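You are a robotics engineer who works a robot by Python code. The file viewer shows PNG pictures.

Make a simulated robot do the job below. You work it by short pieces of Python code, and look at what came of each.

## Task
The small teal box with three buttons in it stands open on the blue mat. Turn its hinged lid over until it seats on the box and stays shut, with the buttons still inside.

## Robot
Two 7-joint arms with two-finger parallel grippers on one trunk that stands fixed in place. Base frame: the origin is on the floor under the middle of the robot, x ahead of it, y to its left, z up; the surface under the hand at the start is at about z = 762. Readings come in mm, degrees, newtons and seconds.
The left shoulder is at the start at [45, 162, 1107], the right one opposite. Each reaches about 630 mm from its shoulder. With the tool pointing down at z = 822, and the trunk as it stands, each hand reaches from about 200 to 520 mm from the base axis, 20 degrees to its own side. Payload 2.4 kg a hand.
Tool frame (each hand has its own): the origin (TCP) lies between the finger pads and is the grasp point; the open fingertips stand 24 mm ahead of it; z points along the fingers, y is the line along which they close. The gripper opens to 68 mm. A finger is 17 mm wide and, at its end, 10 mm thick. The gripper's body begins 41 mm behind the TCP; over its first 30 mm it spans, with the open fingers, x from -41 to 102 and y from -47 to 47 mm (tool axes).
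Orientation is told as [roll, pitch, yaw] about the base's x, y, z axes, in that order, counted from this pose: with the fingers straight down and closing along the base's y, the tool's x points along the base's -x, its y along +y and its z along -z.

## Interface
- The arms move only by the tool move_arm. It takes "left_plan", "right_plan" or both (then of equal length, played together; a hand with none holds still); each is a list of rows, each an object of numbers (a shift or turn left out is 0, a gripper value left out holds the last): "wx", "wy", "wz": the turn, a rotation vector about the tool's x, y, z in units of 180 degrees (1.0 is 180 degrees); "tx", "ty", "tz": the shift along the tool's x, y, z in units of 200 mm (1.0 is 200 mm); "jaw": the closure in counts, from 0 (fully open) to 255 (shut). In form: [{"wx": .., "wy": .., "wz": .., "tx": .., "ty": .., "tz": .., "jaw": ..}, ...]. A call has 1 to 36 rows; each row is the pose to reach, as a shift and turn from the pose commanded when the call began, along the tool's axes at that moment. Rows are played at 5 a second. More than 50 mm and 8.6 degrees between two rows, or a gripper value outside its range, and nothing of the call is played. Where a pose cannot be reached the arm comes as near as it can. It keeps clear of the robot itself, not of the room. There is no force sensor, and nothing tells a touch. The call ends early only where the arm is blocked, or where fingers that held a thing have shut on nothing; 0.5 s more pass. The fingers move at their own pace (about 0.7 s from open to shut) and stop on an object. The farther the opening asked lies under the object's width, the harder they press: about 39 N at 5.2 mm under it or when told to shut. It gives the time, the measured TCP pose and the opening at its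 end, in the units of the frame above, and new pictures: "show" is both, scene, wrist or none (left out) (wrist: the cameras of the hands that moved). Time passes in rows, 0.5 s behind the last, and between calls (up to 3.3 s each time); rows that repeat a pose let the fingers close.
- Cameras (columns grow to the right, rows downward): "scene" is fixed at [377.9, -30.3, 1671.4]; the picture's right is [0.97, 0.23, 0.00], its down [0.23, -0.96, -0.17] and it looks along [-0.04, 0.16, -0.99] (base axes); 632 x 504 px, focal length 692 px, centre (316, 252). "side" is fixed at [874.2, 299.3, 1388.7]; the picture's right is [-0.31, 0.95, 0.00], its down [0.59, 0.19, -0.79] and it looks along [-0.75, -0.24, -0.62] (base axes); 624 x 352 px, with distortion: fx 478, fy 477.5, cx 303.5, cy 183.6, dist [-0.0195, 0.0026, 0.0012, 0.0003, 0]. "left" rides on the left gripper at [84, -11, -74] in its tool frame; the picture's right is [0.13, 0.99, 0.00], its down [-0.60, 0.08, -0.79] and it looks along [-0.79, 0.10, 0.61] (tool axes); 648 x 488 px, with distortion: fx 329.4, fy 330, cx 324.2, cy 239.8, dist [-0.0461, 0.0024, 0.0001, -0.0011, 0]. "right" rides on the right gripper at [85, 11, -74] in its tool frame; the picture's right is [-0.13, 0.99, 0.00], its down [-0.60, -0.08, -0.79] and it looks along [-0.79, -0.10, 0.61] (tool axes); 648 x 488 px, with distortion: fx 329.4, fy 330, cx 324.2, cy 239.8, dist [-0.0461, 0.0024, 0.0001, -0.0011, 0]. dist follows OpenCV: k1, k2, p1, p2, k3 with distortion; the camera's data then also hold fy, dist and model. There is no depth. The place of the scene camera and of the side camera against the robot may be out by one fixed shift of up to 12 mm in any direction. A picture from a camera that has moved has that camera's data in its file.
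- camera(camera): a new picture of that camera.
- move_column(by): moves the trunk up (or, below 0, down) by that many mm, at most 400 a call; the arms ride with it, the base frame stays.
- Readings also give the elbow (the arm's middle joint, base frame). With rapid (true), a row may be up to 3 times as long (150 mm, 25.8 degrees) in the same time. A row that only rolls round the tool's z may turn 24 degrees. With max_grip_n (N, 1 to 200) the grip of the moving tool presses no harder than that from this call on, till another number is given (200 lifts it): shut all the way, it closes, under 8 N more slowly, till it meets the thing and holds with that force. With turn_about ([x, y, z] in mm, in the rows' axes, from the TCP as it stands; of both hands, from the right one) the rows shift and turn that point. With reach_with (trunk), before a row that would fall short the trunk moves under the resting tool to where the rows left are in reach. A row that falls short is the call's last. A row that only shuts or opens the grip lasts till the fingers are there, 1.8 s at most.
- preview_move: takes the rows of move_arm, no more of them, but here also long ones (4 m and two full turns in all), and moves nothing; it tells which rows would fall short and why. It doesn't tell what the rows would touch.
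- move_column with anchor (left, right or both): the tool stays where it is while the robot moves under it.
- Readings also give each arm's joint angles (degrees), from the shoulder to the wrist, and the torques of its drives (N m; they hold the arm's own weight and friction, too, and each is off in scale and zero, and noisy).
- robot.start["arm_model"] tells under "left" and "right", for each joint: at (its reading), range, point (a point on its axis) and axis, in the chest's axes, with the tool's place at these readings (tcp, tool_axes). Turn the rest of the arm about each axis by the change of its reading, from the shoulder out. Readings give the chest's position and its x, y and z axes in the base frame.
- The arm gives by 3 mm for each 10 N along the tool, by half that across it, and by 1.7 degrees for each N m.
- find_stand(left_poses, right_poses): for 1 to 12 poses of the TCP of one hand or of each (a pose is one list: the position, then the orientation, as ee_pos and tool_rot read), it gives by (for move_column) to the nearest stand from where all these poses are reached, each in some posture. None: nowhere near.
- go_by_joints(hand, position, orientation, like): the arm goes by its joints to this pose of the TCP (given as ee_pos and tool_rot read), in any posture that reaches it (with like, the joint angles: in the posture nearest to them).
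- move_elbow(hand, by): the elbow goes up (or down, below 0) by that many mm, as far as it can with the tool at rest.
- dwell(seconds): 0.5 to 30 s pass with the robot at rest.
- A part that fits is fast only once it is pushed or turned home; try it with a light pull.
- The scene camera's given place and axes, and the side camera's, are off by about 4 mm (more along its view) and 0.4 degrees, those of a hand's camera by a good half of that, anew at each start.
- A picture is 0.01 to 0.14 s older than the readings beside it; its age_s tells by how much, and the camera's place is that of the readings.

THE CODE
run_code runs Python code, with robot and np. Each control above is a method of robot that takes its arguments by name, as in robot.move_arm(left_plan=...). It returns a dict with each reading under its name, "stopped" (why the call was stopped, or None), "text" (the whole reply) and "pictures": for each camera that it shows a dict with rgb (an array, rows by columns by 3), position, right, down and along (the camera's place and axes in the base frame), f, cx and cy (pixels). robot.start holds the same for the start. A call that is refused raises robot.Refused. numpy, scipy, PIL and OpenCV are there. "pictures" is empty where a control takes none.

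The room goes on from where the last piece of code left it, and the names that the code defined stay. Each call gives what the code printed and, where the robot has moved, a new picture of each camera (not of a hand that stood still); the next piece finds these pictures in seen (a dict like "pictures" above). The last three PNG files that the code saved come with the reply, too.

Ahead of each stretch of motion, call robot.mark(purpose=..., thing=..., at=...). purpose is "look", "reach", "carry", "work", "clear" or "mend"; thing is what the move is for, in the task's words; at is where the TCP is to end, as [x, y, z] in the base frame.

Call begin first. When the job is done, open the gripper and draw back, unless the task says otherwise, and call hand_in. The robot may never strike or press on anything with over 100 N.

Request:
begin()

```text
The code runs in /workdir/runs/start0.
time_s: 0.0
left_ee_pos: [351.9, 271.1, 1120.5]
left_tool_rot: [-0.1, 0.1, 0.1]
left_opening: 68.1
left_joint angles: [-21.2, 129.5, 41.3, 88.2, 124.4, -97.2, 23.5]
left_joint torques: [6.31, 3.94, 3.73, -1.8, 0.05, -0.02, -0.01]
left_elbow: [139.9, 334.5, 1247.9]
right_ee_pos: [323.6, -49.2, 1118.3]
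right_tool_rot: [-0.2, 0.1, 0.2]
right_opening: 67.9
right_joint angles: [113.2, 24.5, -68.8, 96.9, 110.8, -115.1, 80.0]
right_joint torques: [7.25, 0.22, 3.91, -0.46, 0.01, 0.02, 0.05]
right_elbow: [260.7, -237.2, 1182.7]
trunk travel left (down, up): [-321.0, 528.0]
chest position: [31.0, 1.2, 1109.2]
chest axes: [[0.9943, -0.0001, -0.1064], [0.0, 1.0, -0.0012], [0.1064, 0.0012, 0.9943]]
at 0 s; pictures: scene, right, left, side
```

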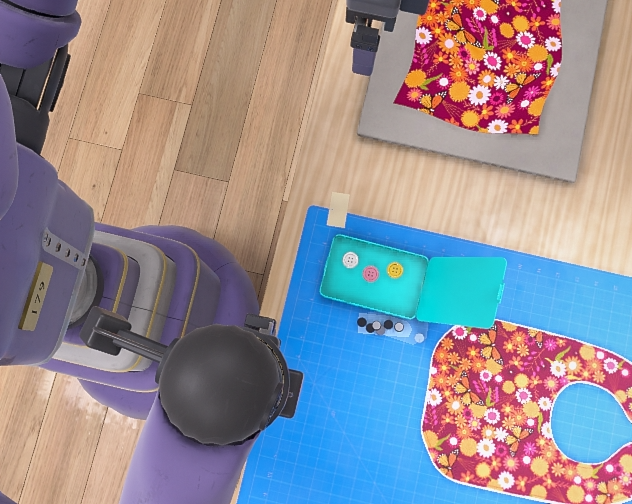

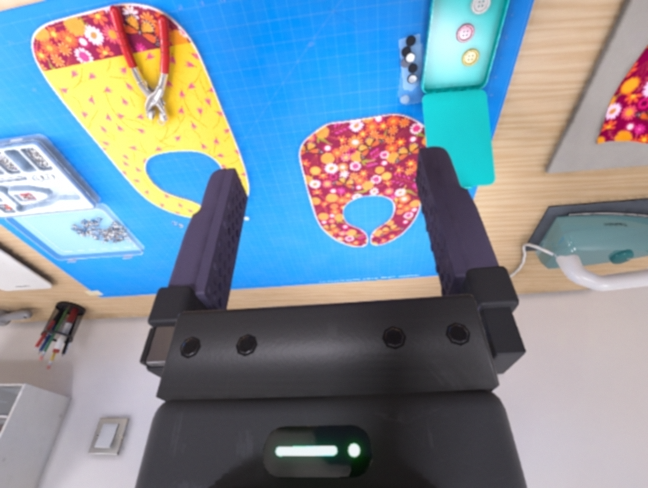

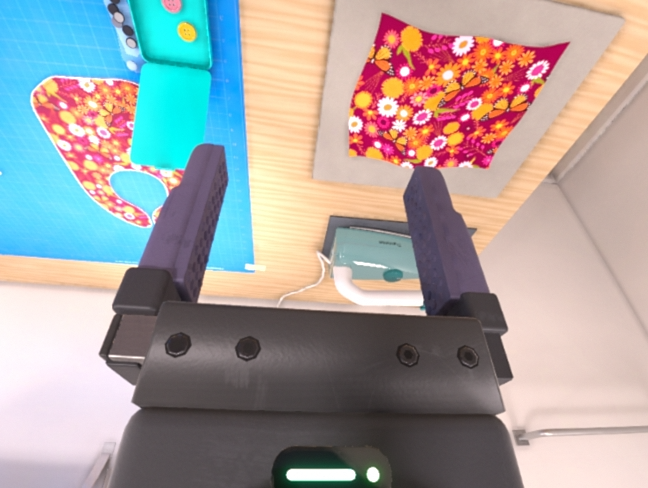

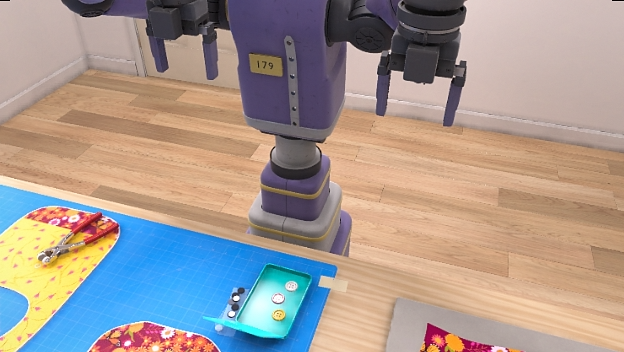

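```python
from PIL import Image
import cv2
P=robot.start['pictures']
for k,v in P.items():
    print(k,{a:b for a,b in v.items() if a!='rgb'})
def crop(p,box,s,name):
    im=Image.fromarray(np.asarray(p['rgb']).astype(np.uint8)).crop(box)
    im=im.resize((im.width*s,im.height*s),Image.BICUBIC); im.save(name)
crop(P['scene'],(305,215,525,355),5,'a.png')
crop(P['side'],(190,250,330,352),8,'b.png')
crop(P['right'],(385,0,525,200),5,'c.png')
print(robot.start['arm_model'])
print(robot.start.keys())
```

```text
scene {'position': array([ 377.9,  -30.3, 1671.4]), 'right': array([0.9733, 0.2296, 0.    ]), 'down': array([ 0.2263, -0.9593, -0.1691]), 'along': array([-0.0388,  0.1645, -0.9856]), 'f': 692.4, 'cx': 316.0, 'cy': 252.0, 'age_s': 0.042}
right {'position': array([ 239.2,  -38.9, 1193.3]), 'right': array([ 0.1278,  0.9919, -0.0019]), 'down': array([ 0.6055, -0.0765,  0.7922]), 'along': array([ 0.7856, -0.1024, -0.6102]), 'f': 329.4, 'cx': 324.2, 'cy': 239.8, 'fy': 330.0, 'dist': array([-0.0461,  0.0024,  0.0001, -0.0011,  0.    ]), 'model': 'radial', 'age_s': 0.019}
left {'position': array([ 267.6,  258.4, 1195.5]), 'right': array([-0.1298,  0.9916, -0.0018]), 'down': array([0.6047, 0.0806, 0.7925]), 'along': array([ 0.7858,  0.1017, -0.61  ]), 'f': 329.4, 'cx': 324.2, 'cy': 239.8, 'fy': 330.0, 'dist': array([-0.0461,  0.0024,  0.0001, -0.0011,  0.    ]), 'model': 'radial', 'age_s': 0.034}
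side {'position': array([ 874.2,  299.3, 1388.7]), 'right': array([-0.3114,  0.9503,  0.    ]), 'down': array([ 0.5883,  0.1928, -0.7853]), 'along': array([-0.7462, -0.2446, -0.6191]), 'f': 478.0, 'cx': 303.5, 'cy': 183.6, 'fy': 477.5, 'dist': array([-0.0195,  0.0026,  0.0012,  0.0003,  0.    ]), 'model': 'radial', 'age_s': 0.078}
{'left': {'at': [-21.24, 129.45, 41.33, 88.22, 124.39, -97.24, 23.55], 'range': [[-66.0, 170.0], [-23.0, 147.0], [-147.0, 147.0], [2.0, 144.0], [-164.0, 164.0], [-115.0, 115.0], [-172.0, 172.0]], 'point': [[14.6, 99.7, 0.1], [14.6, 160.9, 0.1], [30.9, 216.2, 42.8], [92.1, 334.4, 147.7], [160.2, 327.0, 179.0], [293.9, 267.6, 212.9], [300.0, 267.7, 158.2]], 'axis': [[0.0001, -1.0, -0.0012], [0.9338, 0.0006, -0.3577], [-0.2272, -0.7715, -0.5943], [0.4092, 0.4782, -0.7771], [-0.8903, 0.3956, -0.2253], [-0.3959, -0.9171, -0.046], [-0.1109, -0.002, 0.9938]], 'slides': [False, False, False, False, False, False, False], 'tcp': [312.3, 267.9, 47.9], 'tool_axes': [[-0.9938, -0.001, -0.1109], [-0.0012, 1.0, 0.0019], [0.1109, 0.002, -0.9938]]}, 'right': {'at': [113.17, 24.54, -68.76, 96.9, 110.78, -115.14, 79.95], 'range': [[-66.0, 170.0], [-23.0, 147.0], [-147.0, 147.0], [2.0, 144.0], [-164.0, 164.0], [-115.0, 115.0], [-172.0, 172.0]], 'point': [[14.6, -102.5, -0.2], [14.6, -163.6, -0.3], [74.5, -193.4, 25.7], [219.8, -240.8, 99.0], [249.9, -186.0, 141.0], [266.3, -52.2, 207.2], [272.3, -52.2, 152.5]], 'axis': [[0.0001, -1.0, -0.0012], [0.398, 0.0012, -0.9174], [0.8346, -0.4157, 0.3615], [-0.5089, -0.3306, 0.7948], [0.1091, 0.8911, 0.4405], [0.9789, -0.1734, 0.1082], [0.1101, 0.0011, -0.9939]], 'slides': [False, False, False, False, False, False, False], 'tcp': [284.5, -52.1, 42.2], 'tool_axes': [[-0.9939, -0.001, -0.1101], [-0.0012, 1.0, 0.0009], [0.1101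, 0.0011, -0.9939]]}}
dict_keys(['stopped', 'text', 'time_s', 'left_ee_pos', 'left_tool_rot', 'left_opening', 'left_joint angles', 'left_joint torques', 'left_elbow', 'right_ee_pos', 'right_tool_rot', 'right_opening', 'right_joint angles', 'right_joint torques', 'right_elbow', 'trunk travel left (down, up)', 'chest position', 'chest axes', 'pictures', 'arm_model'])
at 0 s; pictures: a.png, b.png, c.png
```

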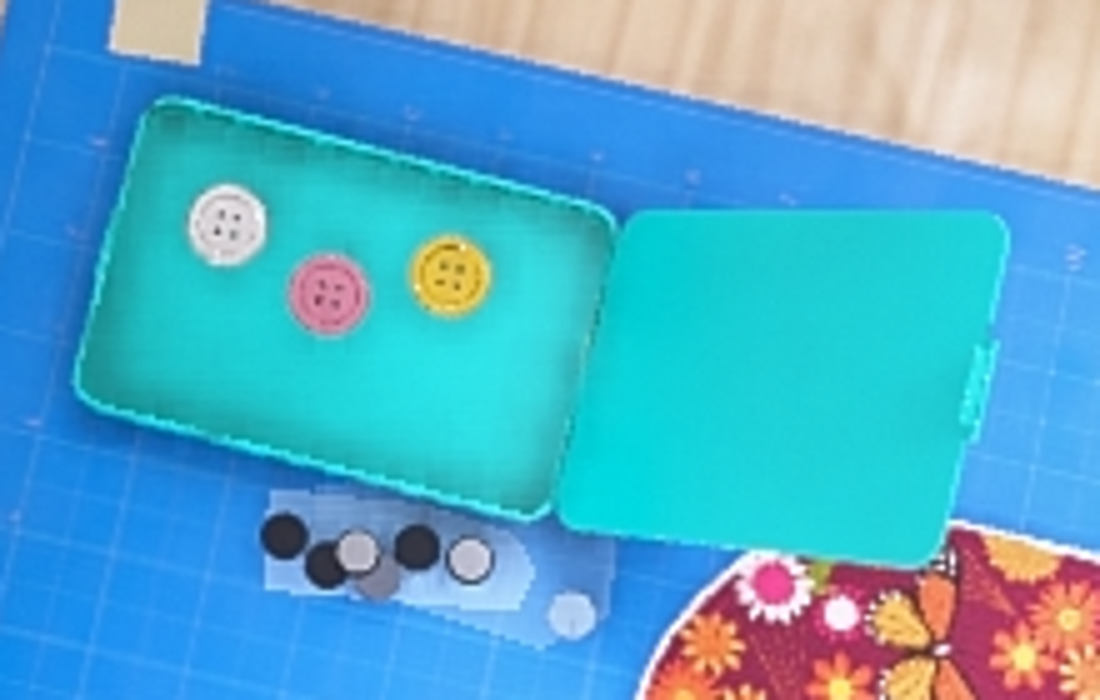

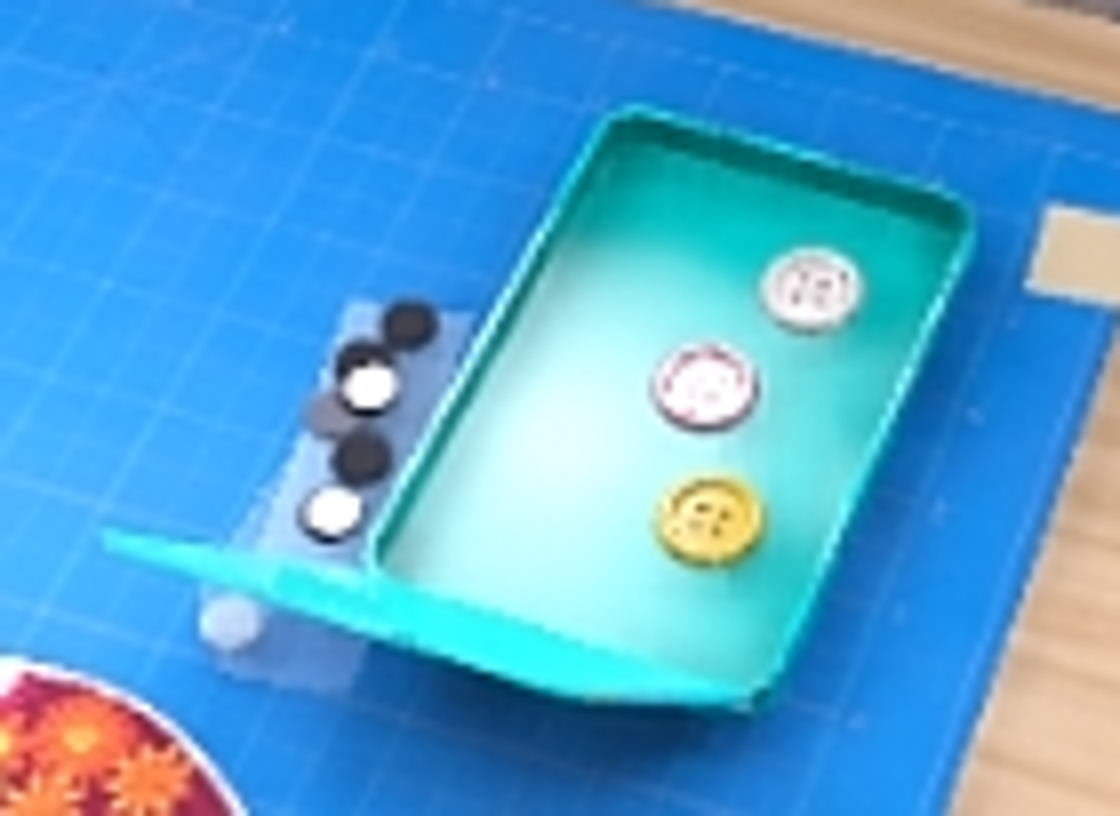

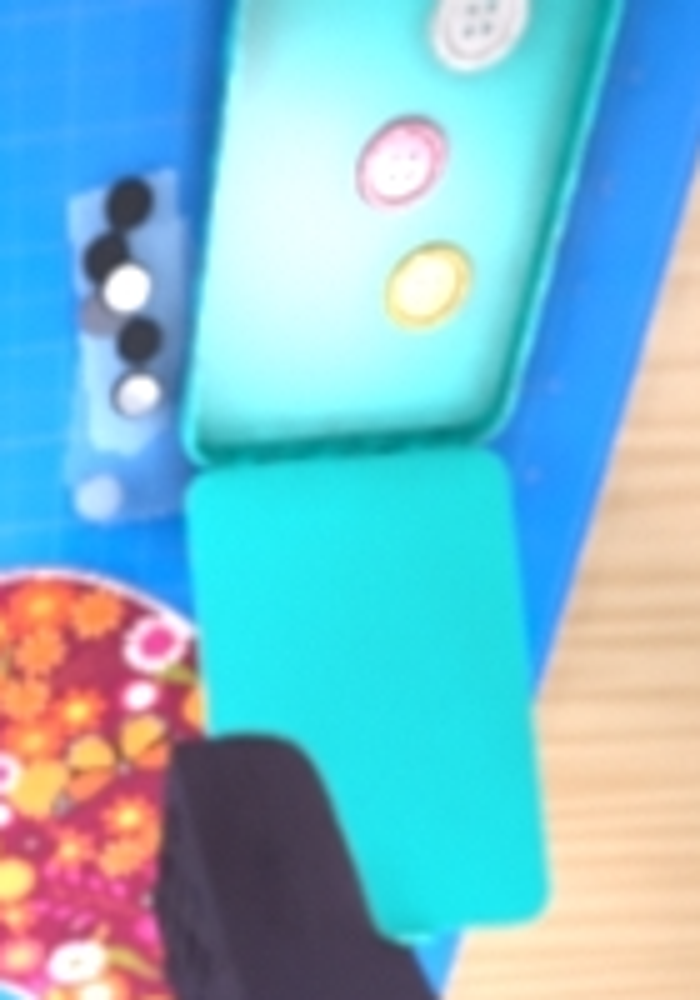

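```python
crop(P['left'],(110,0,240,190),5,'a.png')
def ray(p,u,v):
    fy=p.get('fy',p['f'])
    if 'dist' in p:
        K=np.array([[p['f'],0,p['cx']],[0,fy,p['cy']],[0,0,1]])
        x,y=cv2.undistortPoints(np.array([[[u,v]]],float),K,np.array(p['dist']))[0,0]
    else: x,y=(u-p['cx'])/p['f'],(v-p['cy'])/fy
    d=np.array(p['along'])+x*np.array(p['right'])+y*np.array(p['down'])
    return np.array(p['position'],float),d/np.linalg.norm(d)
def proj(p,X):
    X=np.atleast_2d(X)-np.array(p['position'])
    c=np.stack([X@p['right'],X@p['down'],X@p['along']],1)
    fy=p.get('fy',p['f'])
    K=np.array([[p['f'],0,p['cx']],[0,fy,p['cy']],[0,0,1]])
    return cv2.projectPoints(c,np.zeros(3),np.zeros(3),K,np.array(p.get('dist',np.zeros(5)),float))[0][:,0]
def onz(p,u,v,z):
    o,d=ray(p,u,v); return o+d*(z-o[2])/d[2]
def tri(obs):
    A=np.zeros((3,3));b=np.zeros(3);R=[]
    for p,u,v in obs:
        o,d=ray(p,u,v);M=np.eye(3)-np.outer(d,d);A+=M;b+=M@o;R.append((o,M))
    X=np.linalg.solve(A,b)
    return X.round(1),[round(float(np.linalg.norm(M@(X-o))),1) for o,M in R]
S=lambda x,y:(P['scene'],305+x/5-.5,215+y/5-.5)
D=lambda x,y:(P['side'],190+x/8-.5,250+y/8-.5)
Rr=lambda x,y:(P['right'],385+x/5-.5,y/5-.5)
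print('yellow',tri([S(450,276),D(710,520),Rr(428,285),(P['left'],186,32)]), tri([Rr(428,285),(P['left'],186,32)]),tri([S(450,276),D(710,520)]))
print('pink',tri([S(329,295),D(706,386),Rr(402,162),(P['left'],172,3)]))
print('white',tri([S(227,225),D(811,290),Rr(480,20)]))
print('rim near-left',tri([S(158,100),D(972,205)]))
print('rim near-right',tri([S(78,398),D(620,107)]))
print('rim far-right',tri([S(545,516),D(370,570),Rr(190,460)]))
print('rim far-left',tri([S(613,212),D(760,700),Rr(505,435)]))
print('lid right',tri([S(935,562),D(103,538)]))
print('lid left',tri([S(1003,218),D(560,697),Rr(545,915)]))
```

```text
yellow (array([444.7, 118.2, 762. ]), [5.7, 2.3, 3.7, 6.2]) (array([437. , 116.4, 772.8]), [0.4, 0.4]) (array([449.4, 120.1, 766.3]), [1.6, 1.6])
pink (array([414.6, 106.4, 761.8]), [5.4, 2.3, 3.7, 5.0])
white (array([385.9, 120.1, 761.4]), [3.0, 2.9, 3.2])
rim near-left (array([363.8, 146.8, 774.6]), [1.6, 1.6])
rim near-right (array([361. ,  65.9, 773.6]), [0.8, 0.8])
rim far-right (array([483. ,  63.4, 767.3]), [3.4, 2.3, 3.1])
rim far-left (array([485. , 145.9, 767.2]), [2.8, 3.9, 3.5])
lid right (array([561.3,  62.6, 881.1]), [0.9, 0.9])
lid left (array([561.1, 143.6, 873.4]), [3.4, 4.1, 3.3])
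at 0 s; pictures: a.png
```

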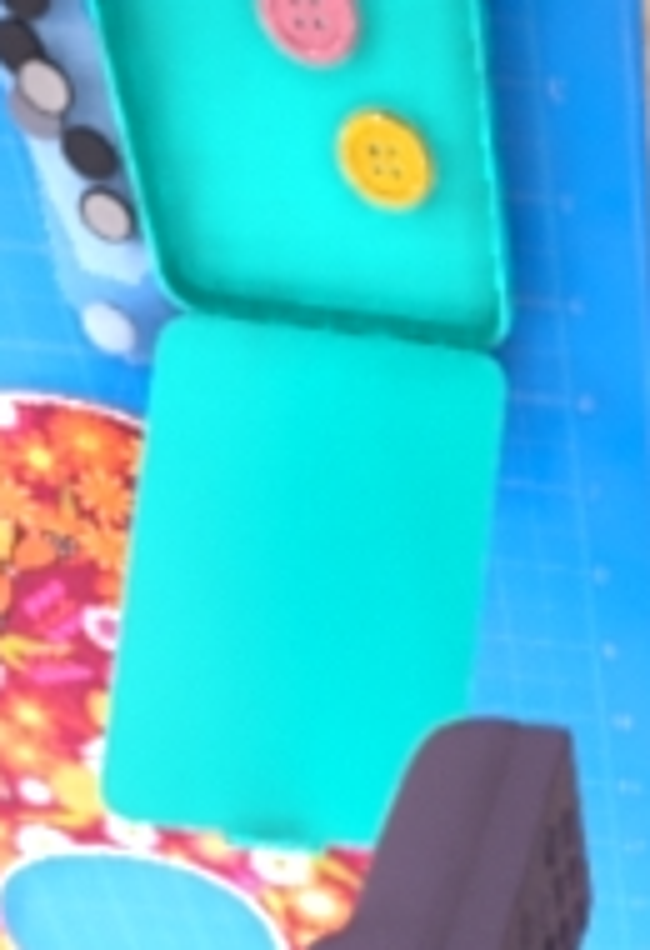

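```python
for pose in ([575,103,885,0,0,0],[575,103,885,0,-10,0],[575,103,885,0,-20,0],[575,103,885,0,-30,0],[575,103,885,0,15,0],[545,103,865,0,36,0],[540,140,840,-60,0,0],[540,140,840,-90,0,0],[365,103,805,0,0,0]):
    r=robot.find_stand(left_poses=[pose]); print(pose,r['text'])
r=robot.find_stand(left_poses=[[575,103,885,0,0,0],[365,103,800,0,0,0],[480,103,915,0,0,0]]); print(r)
```

```text
[575, 103, 885, 0, 0, 0] by: None
[575, 103, 885, 0, -10, 0] by: None
[575, 103, 885, 0, -20, 0] by: None
[575, 103, 885, 0, -30, 0] by: -100.0
[575, 103, 885, 0, 15, 0] by: None
[545, 103, 865, 0, 36, 0] by: None
[540, 140, 840, -60, 0, 0] by: None
[540, 140, 840, -90, 0, 0] by: None
[365, 103, 805, 0, 0, 0] by: 0.0
{'stopped': None, 'text': 'by: None', 'by': None, 'pictures': {}}
at 0 s; pictures: scene, side
```

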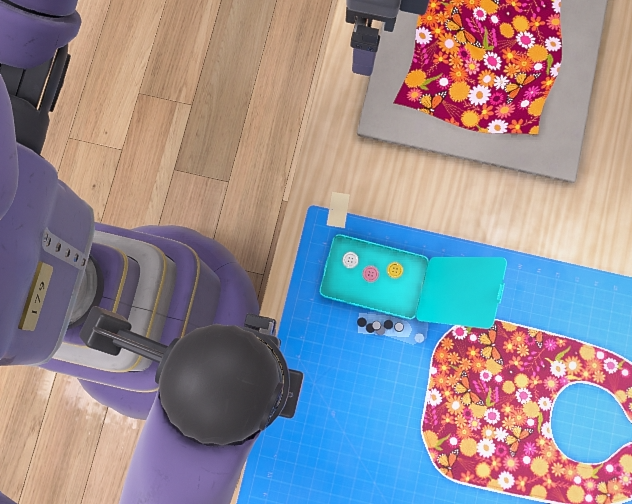

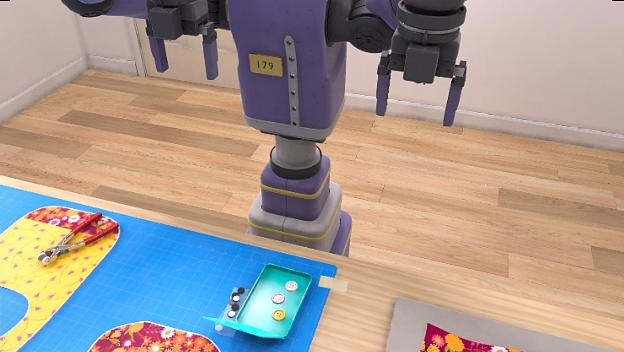

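```python
import time
t=time.time()
for ori in ([0,0,0],[0,-10,0],[0,-20,0],[-30,0,0],[-45,0,0],[-60,0,0],[-90,0,0]):
    out=[]
    for x in (480,490,500,510,520,530,540,550,560,570):
        r=robot.find_stand(left_poses=[[x,135,850]+ori]); out.append((x,r['by']))
        if r['by'] is None: break
    print(ori,out,round(time.time()-t))
```

```text
[0, 0, 0] [(480, -200.0), (490, -200.0), (500, -200.0), (510, None)] 0
[0, -10, 0] [(480, -200.0), (490, -200.0), (500, -200.0), (510, -200.0), (520, -200.0), (530, -200.0), (540, None)] 1
[0, -20, 0] [(480, -100.0), (490, -100.0), (500, -200.0), (510, -200.0), (520, -200.0), (530, -200.0), (540, -200.0), (550, -200.0), (560, -200.0), (570, None)] 1
[-30, 0, 0] [(480, -200.0), (490, -200.0), (500, -200.0), (510, None)] 1
[-45, 0, 0] [(480, -200.0), (490, -200.0), (500, -200.0), (510, None)] 2
[-60, 0, 0] [(480, -200.0), (490, -300.0), (500, -300.0), (510, -300.0), (520, None)] 2
[-90, 0, 0] [(480, -300.0), (490, -300.0), (500, -300.0), (510, -300.0), (520, -300.0), (530, None)] 2
at 0 s; pictures: scene, side
```

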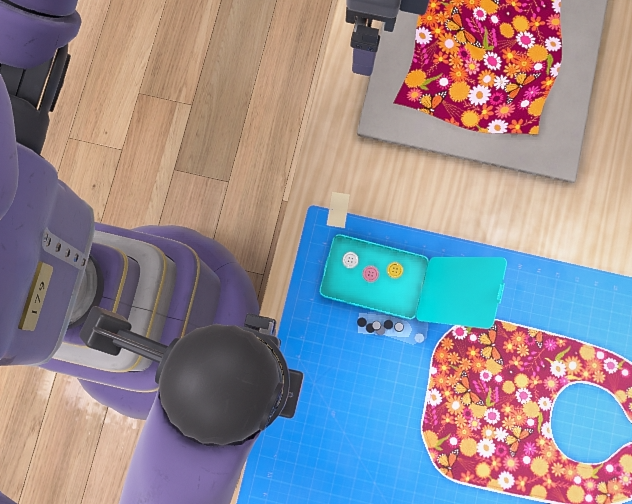

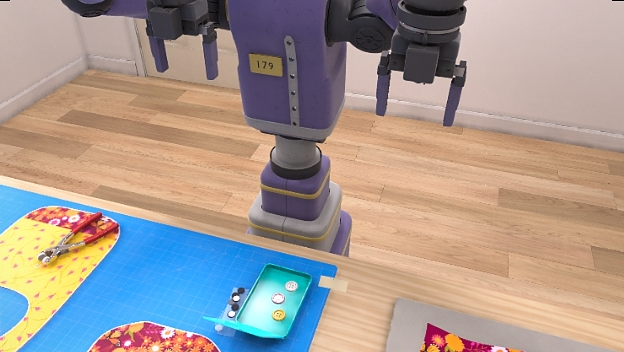

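```python
from scipy.optimize import least_squares
from scipy.spatial.transform import Rotation as Rot, Slerp
L=lambda x,y:(P['left'],110+x/5-.5,y/5-.5)
print('yellow',tri([Rr(428,285),L(385,160)]))
print('pink',tri([Rr(402,162),L(309,16)]))
print('tab left',tri([Rr(435,938),L(328,850)]),tri([S(998,342),D(415,620)]))
print('snap',tri([Rr(138,395),L(107,213)]),tri([S(470,559),D(332,510)]))
print('snap2',tri([Rr(98,497),L(109,324)]),tri([S(571,615),D(231,620)]))
pts={'y':[('scene',S(450,276)),('side',D(710,520)),('right',Rr(428,285)),('left',L(385,160))],
'p':[('scene',S(329,295)),('side',D(706,386)),('right',Rr(402,162)),('left',L(309,16))],
'w':[('scene',S(227,225)),('side',D(811,290)),('right',Rr(480,20))],
's1':[('scene',S(470,559)),('side',D(332,510)),('right',Rr(138,395)),('left',L(107,213))],
's2':[('scene',S(571,615)),('side',D(231,620)),('right',Rr(98,497)),('left',L(109,324))],
's3':[('scene',S(358,551)),('side',D(368,385)),('right',Rr(127,287)),('left',L(44,85))],
's4':[('scene',S(416,547)),('side',D(361,458)),('right',Rr(139,341)),('left',L(90,151))],
'tab':[('scene',S(994,342)),('right',Rr(435,938)),('left',L(328,850))]}
cams=['scene','side','right','left']
def adj(p,d):
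    q=dict(p);R=Rot.from_rotvec(np.radians(d[3:6])).as_matrix()
    q['position']=np.array(p['position'])+d[:3]
    for k in('right','down','along'):q[k]=R@np.array(p[k])
    return q
def camset(x):
    C={}
    for i,c in enumerate(cams):
        d=x[6*i:6*i+6].copy()
        if i<2:d[:3]+=x[24:27]
        C[c]=adj(P[c],d)
    return C
def res(x):
    C=camset(x);r=[]
    for i in range(4):
        s=1 if i<2 else .55
        r+=list(x[6*i:6*i+3]/(3*s))+list(x[6*i+3:6*i+6]/(.3*s))
    r+=list(x[24:27]/6)
    for j,(k,ob) in enumerate(pts.items()):
        X=x[27+3*j:30+3*j]
        for c,(p,u,v) in ob: r+=list((proj(C[c],X)[0]-[u,v])/(.3 if k!='tab' else 1))
    r.append((x[27+3*4+2]-767)/3)
    return np.array(r)
x0=np.concatenate([np.zeros(27)]+[tri([o for c,o in ob])[0] for ob in pts.values()])
sol=least_squares(res,x0);x=sol.x
print(sol.cost,x[:24].reshape(4,6).round(2),x[24:27].round(1));print(dict(zip(pts,x[27:].reshape(-1,3).round(1).tolist())))
C=camset(x);xcam=x.copy()
S2=lambda a,b:(C['scene'],)+S(a,b)[1:];D2=lambda a,b:(C['side'],)+D(a,b)[1:];R2=lambda a,b:(C['right'],)+Rr(a,b)[1:];L2=lambda a,b:(C['left'],)+L(a,b)[1:]
print('rim near-left',tri([S2(158,100),D2(972,205)]))
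print('rim near-right',tri([S2(78,398),D2(620,107)]))
print('rim far-right',tri([S2(545,516),D2(370,570),R2(190,460),L2(175,305)]))
print('rim far-left',tri([S2(613,212),D2(760,700),R2(505,435),L2(508,342)]))
print('lid right',tri([S2(935,562),D2(103,538),L2(110,812)]))
print('lid left',tri([S2(1003,218),D2(560,697),R2(545,915)]))
```

```text
yellow (array([437.1, 116.7, 771.9]), [0.0, 0.0])
pink (array([408.1, 105.1, 771.6]), [0.4, 0.4])
tab left (array([552. , 111.4, 884.3]), [0.7, 0.7]) (array([563.8, 116.1, 885.9]), [0.9, 0.9])
snap (array([456.8,  47. , 772. ]), [0.4, 0.4]) (array([470.2,  48.7, 766. ]), [1.4, 1.4])
snap2 (array([485.2,  38.5, 770.5]), [0.3, 0.3]) (array([498.9,  40.7, 765.1]), [1.3, 1.3])
12.205584450643782 [[ 0.02 -0.09 -1.38 -0.05  0.07 -0.27]
 [-1.76 -0.36  0.34 -0.08  0.23 -0.1 ]
 [ 0.34 -1.01  0.66 -0.01 -0.02 -0.13]
 [ 0.19  1.15  0.12  0.04 -0.08  0.22]] [-7.  -1.8 -4.2]
{'y': [440.5, 117.3, 767.1], 'p': [410.9, 105.4, 767.4], 'w': [381.2, 117.2, 768.2], 's1': [460.9, 46.4, 766.6], 's2': [489.4, 38.1, 765.5], 's3': [432.0, 41.4, 768.6], 's4': [447.0, 46.1, 765.6], 'tab': [556.4, 111.7, 880.9]}
rim near-left (array([355.9, 144.1, 776.1]), [0.0, 0.0])
rim near-right (array([352.7,  63.7, 775.1]), [0.6, 0.6])
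rim far-right (array([476.9,  61. , 774.4]), [0.4, 1.2, 0.8, 0.9])
rim far-left (array([478.8, 142.5, 773.2]), [0.6, 0.9, 0.9, 0.5])
lid right (array([552. ,  60. , 880.4]), [0.8, 0.5, 0.6])
lid left (array([554. , 139.9, 877.9]), [0.9, 1.0, 0.0])
at 0 s; pictures: none, as the robot has not moved
```

```python
R0=np.diag([-1.,1,-1])
def Rof(rpy): return Rot.from_euler('xyz',rpy,degrees=True).as_matrix()@R0
def rpyof(R): return Rot.from_matrix(R@R0.T).as_euler('xyz',degrees=True)
def rows(base,poses,jaw=None):
    p0,Rb=base;out=[]
    for i,(p,R) in enumerate(poses):
        t=Rb.T@(p-p0)/200;w=Rot.from_matrix(Rb.T@R).as_rotvec()/np.pi
        d=dict(tx=t[0],ty=t[1],tz=t[2],wx=w[0],wy=w[1],wz=w[2])
        if jaw is not None:d['jaw']=jaw[i]
        out.append({k:float(v) for k,v in d.items()})
    return out
cmd=(np.array(robot.start['left_ee_pos'],float),Rof(robot.start['left_tool_rot']))
byaw=-1.4
def Rt(t,yaw=-90): return (Rot.from_euler('z',byaw,degrees=True)*Rot.from_euler('y',-t,degrees=True)*Rot.from_euler('z',yaw,degrees=True)).as_matrix()@R0
def approach(p1,R1,n=16):
    p0,Ra=cmd;sl=Slerp([0,1],Rot.from_matrix([Ra,R1]));c=p1-70*R1[:,2];out=[]
    for i in range(1,n+1):
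        u=i/n;s=.45*u+.55*(3*u*u-2*u**3)
        out.append(((1-s)**2*p0+2*s*(1-s)*c+s*s*p1,sl(s).as_matrix()))
    return out
E=np.array([555,100,881.])
for yaw in(-90,90):
  for t in(15,20,25):
    R=Rt(t,yaw);pe=E-R@[0,26,4];ph=pe-45*R[:,2]
    ps=approach(ph,R)+[(pe,R),(np.array([480,102,905.])-Rt(10,yaw)@[0,34,10],Rt(10,yaw)),(np.array([400,104,860.])-Rt(5,yaw)@[0,34,24],Rt(5,yaw)),(np.array([362,104,775.])-Rt(0,yaw)@[0,34,24],Rt(0,yaw))]
    print(yaw,t,pe.round(),robot.preview_move(left_plan=rows(cmd,ps))['text'])
```

```text
-90 15 [529. 101. 878.] left hand would fall short: row 8, 9, 10, 11, 12, 13, 14, 15, 16, 17, 18, 19, 20 (row 8: joint 1, 2 at its end (1 is at the shoulder); short by 22.0 mm and 6.0 degrees; another posture of the arm reaches the last pose; with reach_with the robot looks for a place from which the rows are in reach)
-90 20 [529. 101. 876.] left hand would fall short: row 8, 9, 10, 11, 12, 13, 14, 15, 16, 17, 18, 19, 20 (row 8: joint 1, 2 at its end (1 is at the shoulder); short by 9.0 mm and 2.0 degrees; another posture of the arm reaches the last pose; with reach_with the robot looks for a place from which the rows are in reach)
-90 25 [530. 101. 874.] left hand would fall short: row 9, 10, 11, 12, 13, 14, 15, 16, 17, 18, 19, 20 (row 9: joint 1, 2 at its end (1 is at the shoulder); short by 21.0 mm and 6.0 degrees; another posture of the arm reaches the last pose; with reach_with the robot looks for a place from which the rows are in reach)
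90 15 [579.  99. 892.] left hand would fall short: row 7, 8, 9, 10, 11, 12, 13, 14, 15, 16, 17, 18, 19, 20 (row 7: joint 1, 2 at its end (1 is at the shoulder); short by 30.0 mm and 6.0 degrees; another posture of the arm reaches the last pose; with reach_with the robot looks for a place from which the rows are in reach)
90 20 [578.  99. 894.] left hand would fall short: row 7, 8, 9, 10, 11, 12, 13, 14, 15, 16, 17, 18, 19, 20 (row 7: joint 1, 2 at its end (1 is at the shoulder); short by 11.0 mm and 2.0 degrees; another posture of the arm reaches the last pose; with reach_with the robot looks for a place from which the rows are in reach)
90 25 [577.  99. 896.] left hand would fall short: row 8, 9, 10, 11, 12, 13, 14, 15, 16, 17, 18, 19, 20 (row 8: joint 1, 2 at its end (1 is at the shoulder); short by 18.0 mm and 4.0 degrees; another posture of the arm reaches the last pose; with reach_with the robot looks for a place from which the rows are in reach)
at 0 s; pictures: scene, side
```

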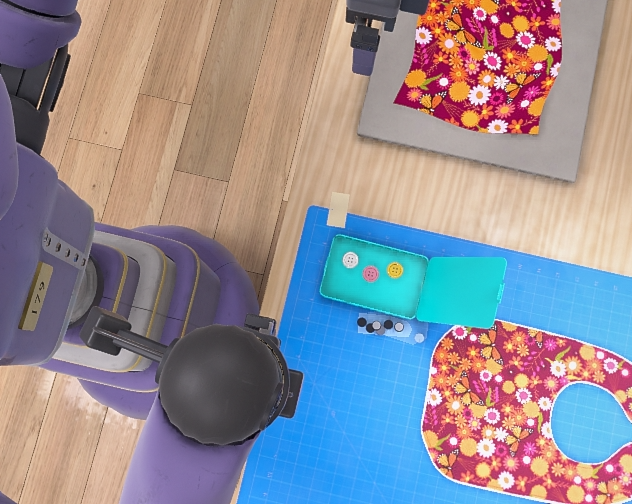

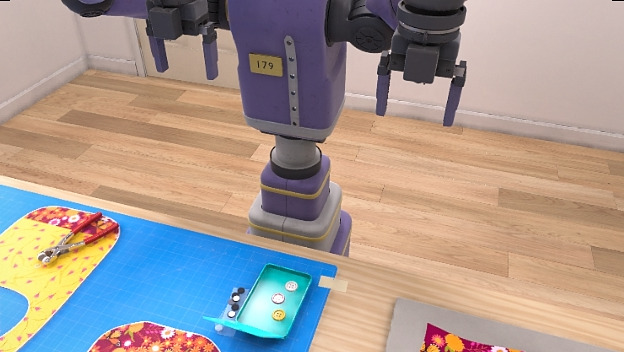

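```python
AM=robot.start['arm_model'];cp=np.array(robot.start['chest position']);cA=np.array(robot.start['chest axes']).T
def fk(q,h='left',full=False):
    m=AM[h];R=np.eye(3);t=np.zeros(3);J=[]
    for i in range(7):
        p=np.array(m['point'][i]);a=np.array(m['axis'][i]);a=a/np.linalg.norm(a)
        J.append(cp+cA@(R@p+t))
        Ri=Rot.from_rotvec(a*np.radians(q[i]-m['at'][i])).as_matrix()
        t=R@(p-Ri@p)+t;R=R@Ri
    o=(cp+cA@(R@m['tcp']+t),cA@R@np.array(m['tool_axes']).T)
    return o+(np.array(J),) if full else o
q0=np.array(AM['left']['at']);print(fk(q0,full=True))
def ik(p,R,qi,h='left',w=.003):
    rg=np.array(AM[h]['range'])
    def f(q):
        a,B=fk(q,h);return np.concatenate([a-p,200*Rot.from_matrix(B@R.T).as_rotvec(),w*(q-qi)])
    s=least_squares(f,np.clip(qi,rg[:,0]+2,rg[:,1]-2),bounds=(rg[:,0]+1,rg[:,1]-1),max_nfev=60);return s.x,np.linalg.norm(s.fun[:6])
R=Rt(22);pe=E-R@[0,26,4];ph=pe-70*R[:,2];print(pe,ph)
rng=np.random.default_rng(0);rg=np.array(AM['left']['range'])
for i in range(25):
    q,e=ik(ph,R,rng.uniform(rg[:,0],rg[:,1]))
    if e<1:print(q.round(),fk(q,full=True)[2][3].round(),np.abs(q-q0).max().round())
for t in (15,20,25,30):
    R=Rt(t);pe=E-R@[0,26,4];print(t,robot.find_stand(left_poses=[list(map(float,pe))+list(map(float,rpyof(R)))])['text'])
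```

```text
(array([ 346.61645,  269.12625, 1123.27677]), array([[-9.9993510e-01, -9.9100000e-04,  4.5275500e-03],
       [-1.0337000e-03,  1.0000024e+00,  7.9635000e-04],
       [-4.5263500e-03,  8.1685000e-04, -9.9993750e-01]]), array([[  45.52742,  100.89866, 1107.62635],
       [  45.52742,  162.09866, 1107.55291],
       [  66.27779,  217.44827, 1148.20884],
       [ 138.29031,  335.76803, 1245.85739],
       [ 209.33246,  328.39878, 1269.74202],
       [ 345.87733,  269.02609, 1289.29439],
       [ 346.12248,  269.05984, 1234.25702]]))
[529.40243682 100.62559097 874.96896399] [503.18780296 101.26626282 939.87183381]
[ 123.   12. -146.   73.  -61.   40.  134.] [ 267.  197. 1195.] 187.0
[  69.   17.  -45.   73. -141.   95.  123.] [ 264.  215. 1020.] 265.0
[ 71.  18. -48.  73.  42. -94. -55.] [ 264.  219. 1025.] 111.0
[ 80.  24. -66.  73.  56. -86. -48.] [ 268.  237. 1056.] 107.0
[ 66.  14. -38.  73.  33. -98. -61.] [ 261.  203. 1010.] 116.0
[ 122.   13. -144.   73.  -63.   42.  135.] [ 267.  200. 1193.] 188.0
[ 60. -22.  17.  73. 153. 100.  80.] [242.  80. 996.] 197.0
[ 118.   17. -136.   73.  107.  -47.  -42.] [ 269.  214. 1180.] 177.0
15 by: -100.0
20 by: -100.0
25 by: -100.0
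30 by: -200.0
at 0 s; pictures: scene, side
```

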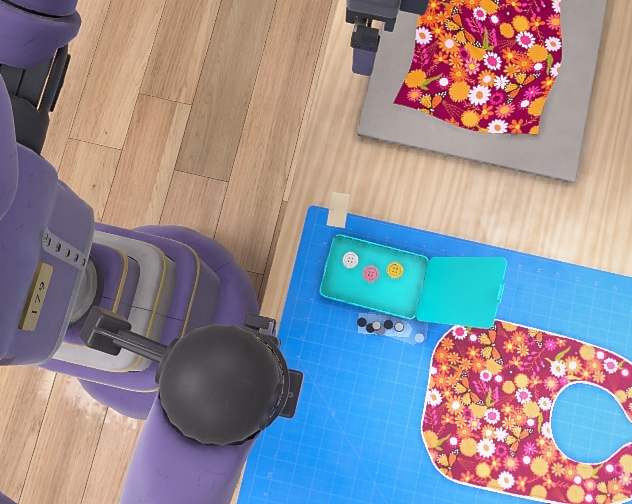

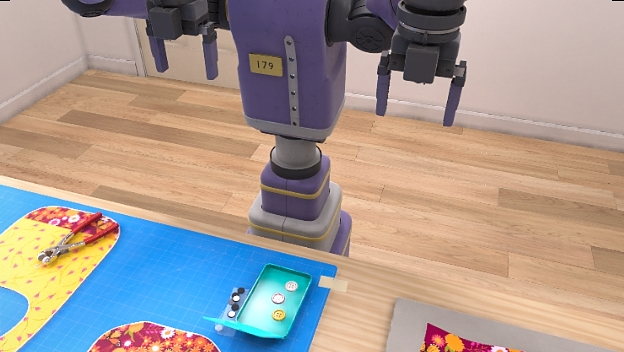

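```python
for t in (10,15,20,25,30,35):
    R=Rt(t);pe=E-R@[0,26,4]
    q,e=ik(pe,R,np.array([85,25,-80,60,70,-75,-45.]))
    print(t,q.round(),round(e,1),robot.preview_move(left_plan=rows(cmd,[(pe,R)]))['text'])
R=Rt(22);pe=E-R@[0,26,4];ph=pe-70*R[:,2]
qh,e=ik(ph,R,np.array([88,25,-80,73,68,-78,-45.]));print(qh.round())
for s in np.linspace(0,1,11):
    p,Rr_,J=fk(q0+s*(qh-q0),full=True);print(p.round(),Rr_[:,2].round(2),J[3].round())
```

```text
10 [ 86.   0. -78.  16.  74. -74. -75.] 0.0 left hand would fall short: row 1 (row 1: joint 1, 2 at its end (1 is at the shoulder); short by 130.0 mm and 34.0 degrees; another posture of the arm reaches the last pose; with reach_with the robot looks for a place from which the rows are in reach)
15 [ 84.  11. -81.  40.  71. -72. -61.] 0.0 left hand would fall short: row 1 (row 1: joint 1, 2 at its end (1 is at the shoulder); short by 123.0 mm and 32.0 degrees; another posture of the arm reaches the last pose; with reach_with the robot looks for a place from which the rows are in reach)
20 [ 83.  16. -83.  51.  67. -68. -54.] 0.0 left hand would fall short: row 1 (row 1: joint 1, 2 at its end (1 is at the shoulder); short by 115.0 mm and 30.0 degrees; another posture of the arm reaches the last pose; with reach_with the robot looks for a place from which the rows are in reach)
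25 [ 82.  20. -84.  59.  62. -65. -48.] 0.0 left hand would fall short: row 1 (row 1: joint 1, 2 at its end (1 is at the shoulder); short by 107.0 mm and 29.0 degrees; another posture of the arm reaches the last pose; with reach_with the robot looks for a place from which the rows are in reach)
30 [ 80.  23. -85.  65.  55. -61. -42.] 0.0 left hand would fall short: row 1 (row 1: joint 1, 2 at its end (1 is at the shoulder); short by 104.0 mm and 28.0 degrees; another posture of the arm reaches the last pose; with reach_with the robot looks for a place from which the rows are in reach)
35 [ 78.  25. -85.  69.  48. -59. -37.] 0.0 left hand would fall short: row 1 (row 1: joint 1, 2 at its end (1 is at the shoulder); short by 99.0 mm and 27.0 degrees; another posture of the arm reaches the last pose; with reach_with the robot looks for a place from which the rows are in reach)
[ 88.  26. -81.  73.  66. -78. -44.]
[ 347.  269. 1123.] [ 0.  0. -1.] [ 138.  336. 1246.]
[ 334.  341. 1113.] [ 0.1  -0.03 -0.99] [ 103.  365. 1224.]
[ 318.  394. 1081.] [ 0.15 -0.08 -0.98] [  78.  386. 1189.]
[ 310.  420. 1033.] [ 0.18 -0.15 -0.97] [  68.  398. 1147.]
[318. 419. 979.] [ 0.19 -0.22 -0.96] [  74.  401. 1104.]
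[341. 391. 930.] [ 0.17 -0.28 -0.94] [  95.  394. 1067.]
[374. 344. 897.] [ 0.15 -0.32 -0.94] [ 128.  378. 1040.]
[412. 284. 882.] [ 0.14 -0.31 -0.94] [ 168.  353. 1028.]
[448. 219. 886.] [ 0.15 -0.24 -0.96] [ 209.  322. 1032.]
[479. 157. 907.] [ 0.23 -0.14 -0.96] [ 245.  285. 1052.]
[503. 101. 940.] [ 0.37 -0.01 -0.93] [ 270.  245. 1083.]
at 0 s; pictures: scene, side
```

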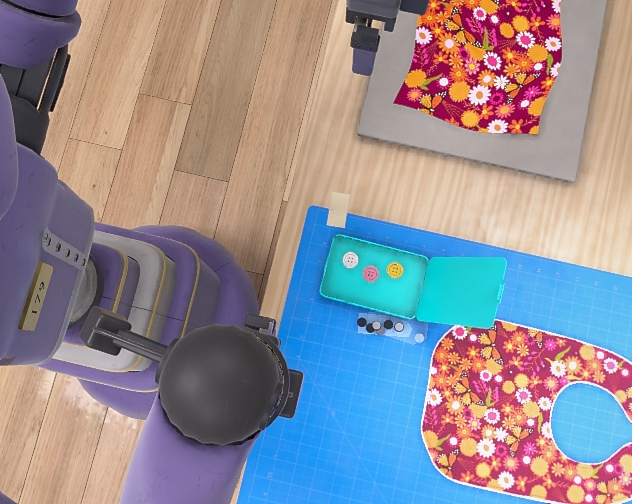

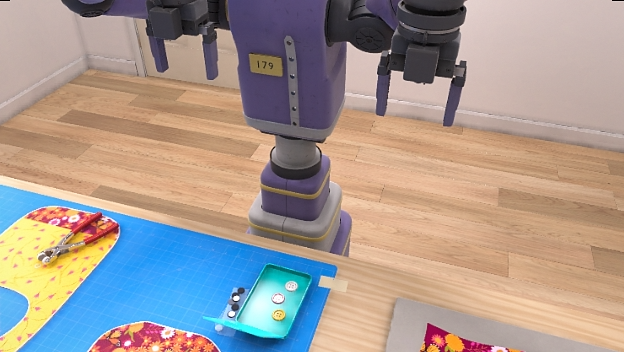

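```python
R=Rt(18);pe=E-R@[0,26,4]
for ph in (pe-80*R[:,2],pe-100*R[:,2],pe-100*R[:,2]+[0,30,0],pe-130*R[:,2]+[0,30,0]):
  for like in ([88,25,-80,73,68,-78,-45.],[100,25,-95,73,85,-72,-40.]):
    qh,e=ik(ph,R,np.array(like))
    T=np.array([fk(q0+s*(qh-q0))[0] for s in np.linspace(0,1,31)]);d=T[-1]-T[0];u=np.clip((T-T[0])@d/(d@d),0,1)
    print(ph.round(),qh.round(),round(e,1),'dev',np.linalg.norm(T-T[0]-u[:,None]*d,axis=1).max().round(),'zmin',T[:,2].min().round())
```

```text
[504. 101. 953.] [ 91.  23. -80.  67.  70. -82. -48.] 0.0 dev 222.0 zmin 887.0
[504. 101. 953.] [100.  24. -97.  67.  83. -73. -46.] 0.0 dev 213.0 zmin 888.0
[498. 101. 972.] [ 93.  25. -79.  70.  72. -85. -47.] 0.0 dev 213.0 zmin 903.0
[498. 101. 972.] [103.  25. -96.  70.  84. -76. -45.] 0.0 dev 204.0 zmin 905.0
[498. 131. 972.] [ 92.  30. -78.  72.  72. -85. -50.] 0.0 dev 209.0 zmin 911.0
[498. 131. 972.] [103.  30. -96.  72.  85. -75. -48.] 0.0 dev 201.0 zmin 910.0
[ 489.  132. 1000.] [ 96.  31. -77.  75.  74. -89. -49.] 0.0 dev 196.0 zmin 933.0
[ 489.  132. 1000.] [106.  32. -95.  75.  86. -79. -47.] 0.0 dev 189.0 zmin 934.0
at 0 s; pictures: none, as the robot has not moved
```

```python
R=Rt(18);ph=np.array([492,115,990.])
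robot.mark(purpose='reach',thing='hinged lid of the teal box',at=ph.tolist())
try:
    r=robot.go_by_joints(hand='left',position=ph.tolist(),orientation=rpyof(R).tolist(),like=[106,30,-97,74,87,-77,-46]);print(r['text'])
    cmd=(ph,R)
except robot.Refused as e: print('refused',e)
```

```text
time_s: 4.3
left_ee_pos: [491.2, 114.7, 990.6]
left_tool_rot: [17.8, 0.2, -91.3]
left_opening: 68.1
left_joint angles: [106.6, 29.3, -97.2, 76.0, 86.5, -77.8, -44.0]
left_joint torques: [9.92, 0.4, 4.25, -0.3, -0.16, 0.11, 0.04]
left_elbow: [261.3, 258.0, 1146.1]
right_ee_pos: [323.5, -49.0, 1118.4]
right_tool_rot: [-0.2, 0.1, 0.2]
right_opening: 67.9
right_joint angles: [113.2, 24.5, -68.7, 97.0, 110.9, -115.2, 80.2]
right_joint torques: [7.19, 0.21, 3.88, -0.6, 0.01, 0.01, 0.02]
right_elbow: [260.7, -237.2, 1182.7]
trunk travel left (down, up): [-321.0, 528.0]
chest position: [30.9, 0.9, 1106.9]
chest axes: [[0.9942, -0.0001, -0.1072], [0.0, 1.0, -0.0004], [0.1072, 0.0004, 0.9942]]
at 4 s; pictures: scene, left, side
```

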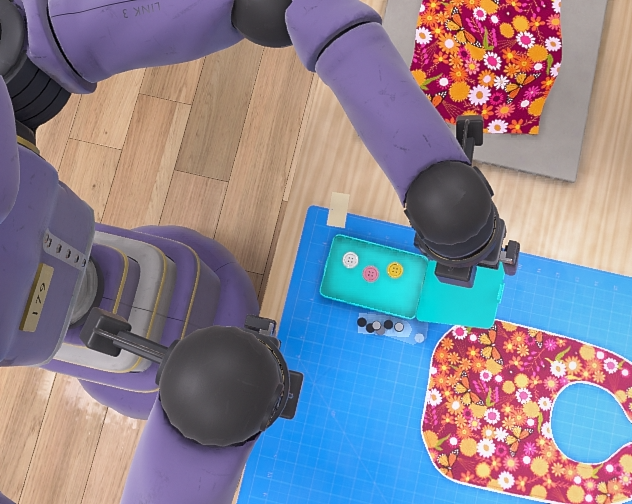

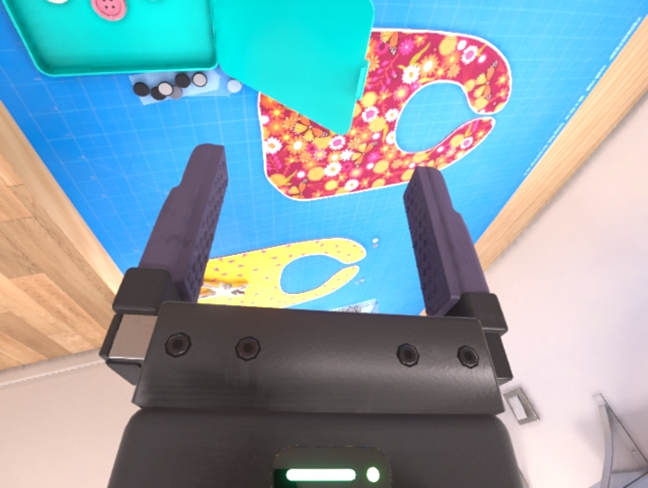

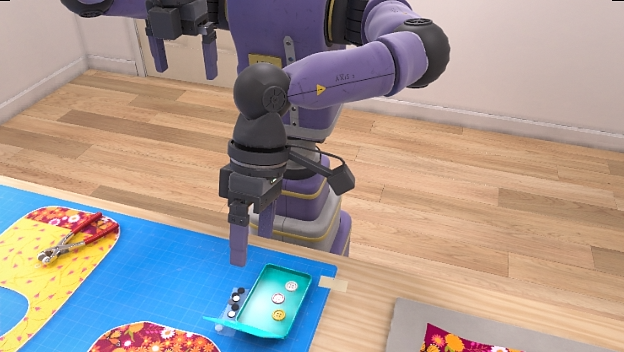

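```python
P1=dict(seen);r1=r
crop(P1['left'],(0,0,260,120),5,'a.png')
crop(P1['left'],(190,0,400,150),6,'b.png')
crop(P1['side'],(200,180,320,280),8,'c.png')
X=xcam[27:].reshape(-1,3)
print(dict(zip(pts,((proj(P1['left'],X)+.5)*5).round().tolist())))
print({a:b for a,b in P1['left'].items() if a!='rgb'})
```

```text
{'y': [785.0, -55.0], 'p': [583.0, 47.0], 'w': [307.0, -41.0], 's1': [1020.0, 419.0], 's2': [1190.0, 449.0], 's3': [852.0, 465.0], 's4': [937.0, 423.0], 'tab': [1854.0, 325.0]}
{'position': array([ 460.2,  199. , 1059.2]), 'right': array([0.9465, 0.1056, 0.3052]), 'down': array([-0.1837, -0.6013,  0.7776]), 'along': array([ 0.2656, -0.792 , -0.5496]), 'f': 329.4, 'cx': 324.2, 'cy': 239.8, 'fy': 330.0, 'dist': array([-0.0461,  0.0024,  0.0001, -0.0011,  0.    ]), 'model': 'radial', 'age_s': 0.014}
at 4 s; pictures: a.png, b.png, c.png
```

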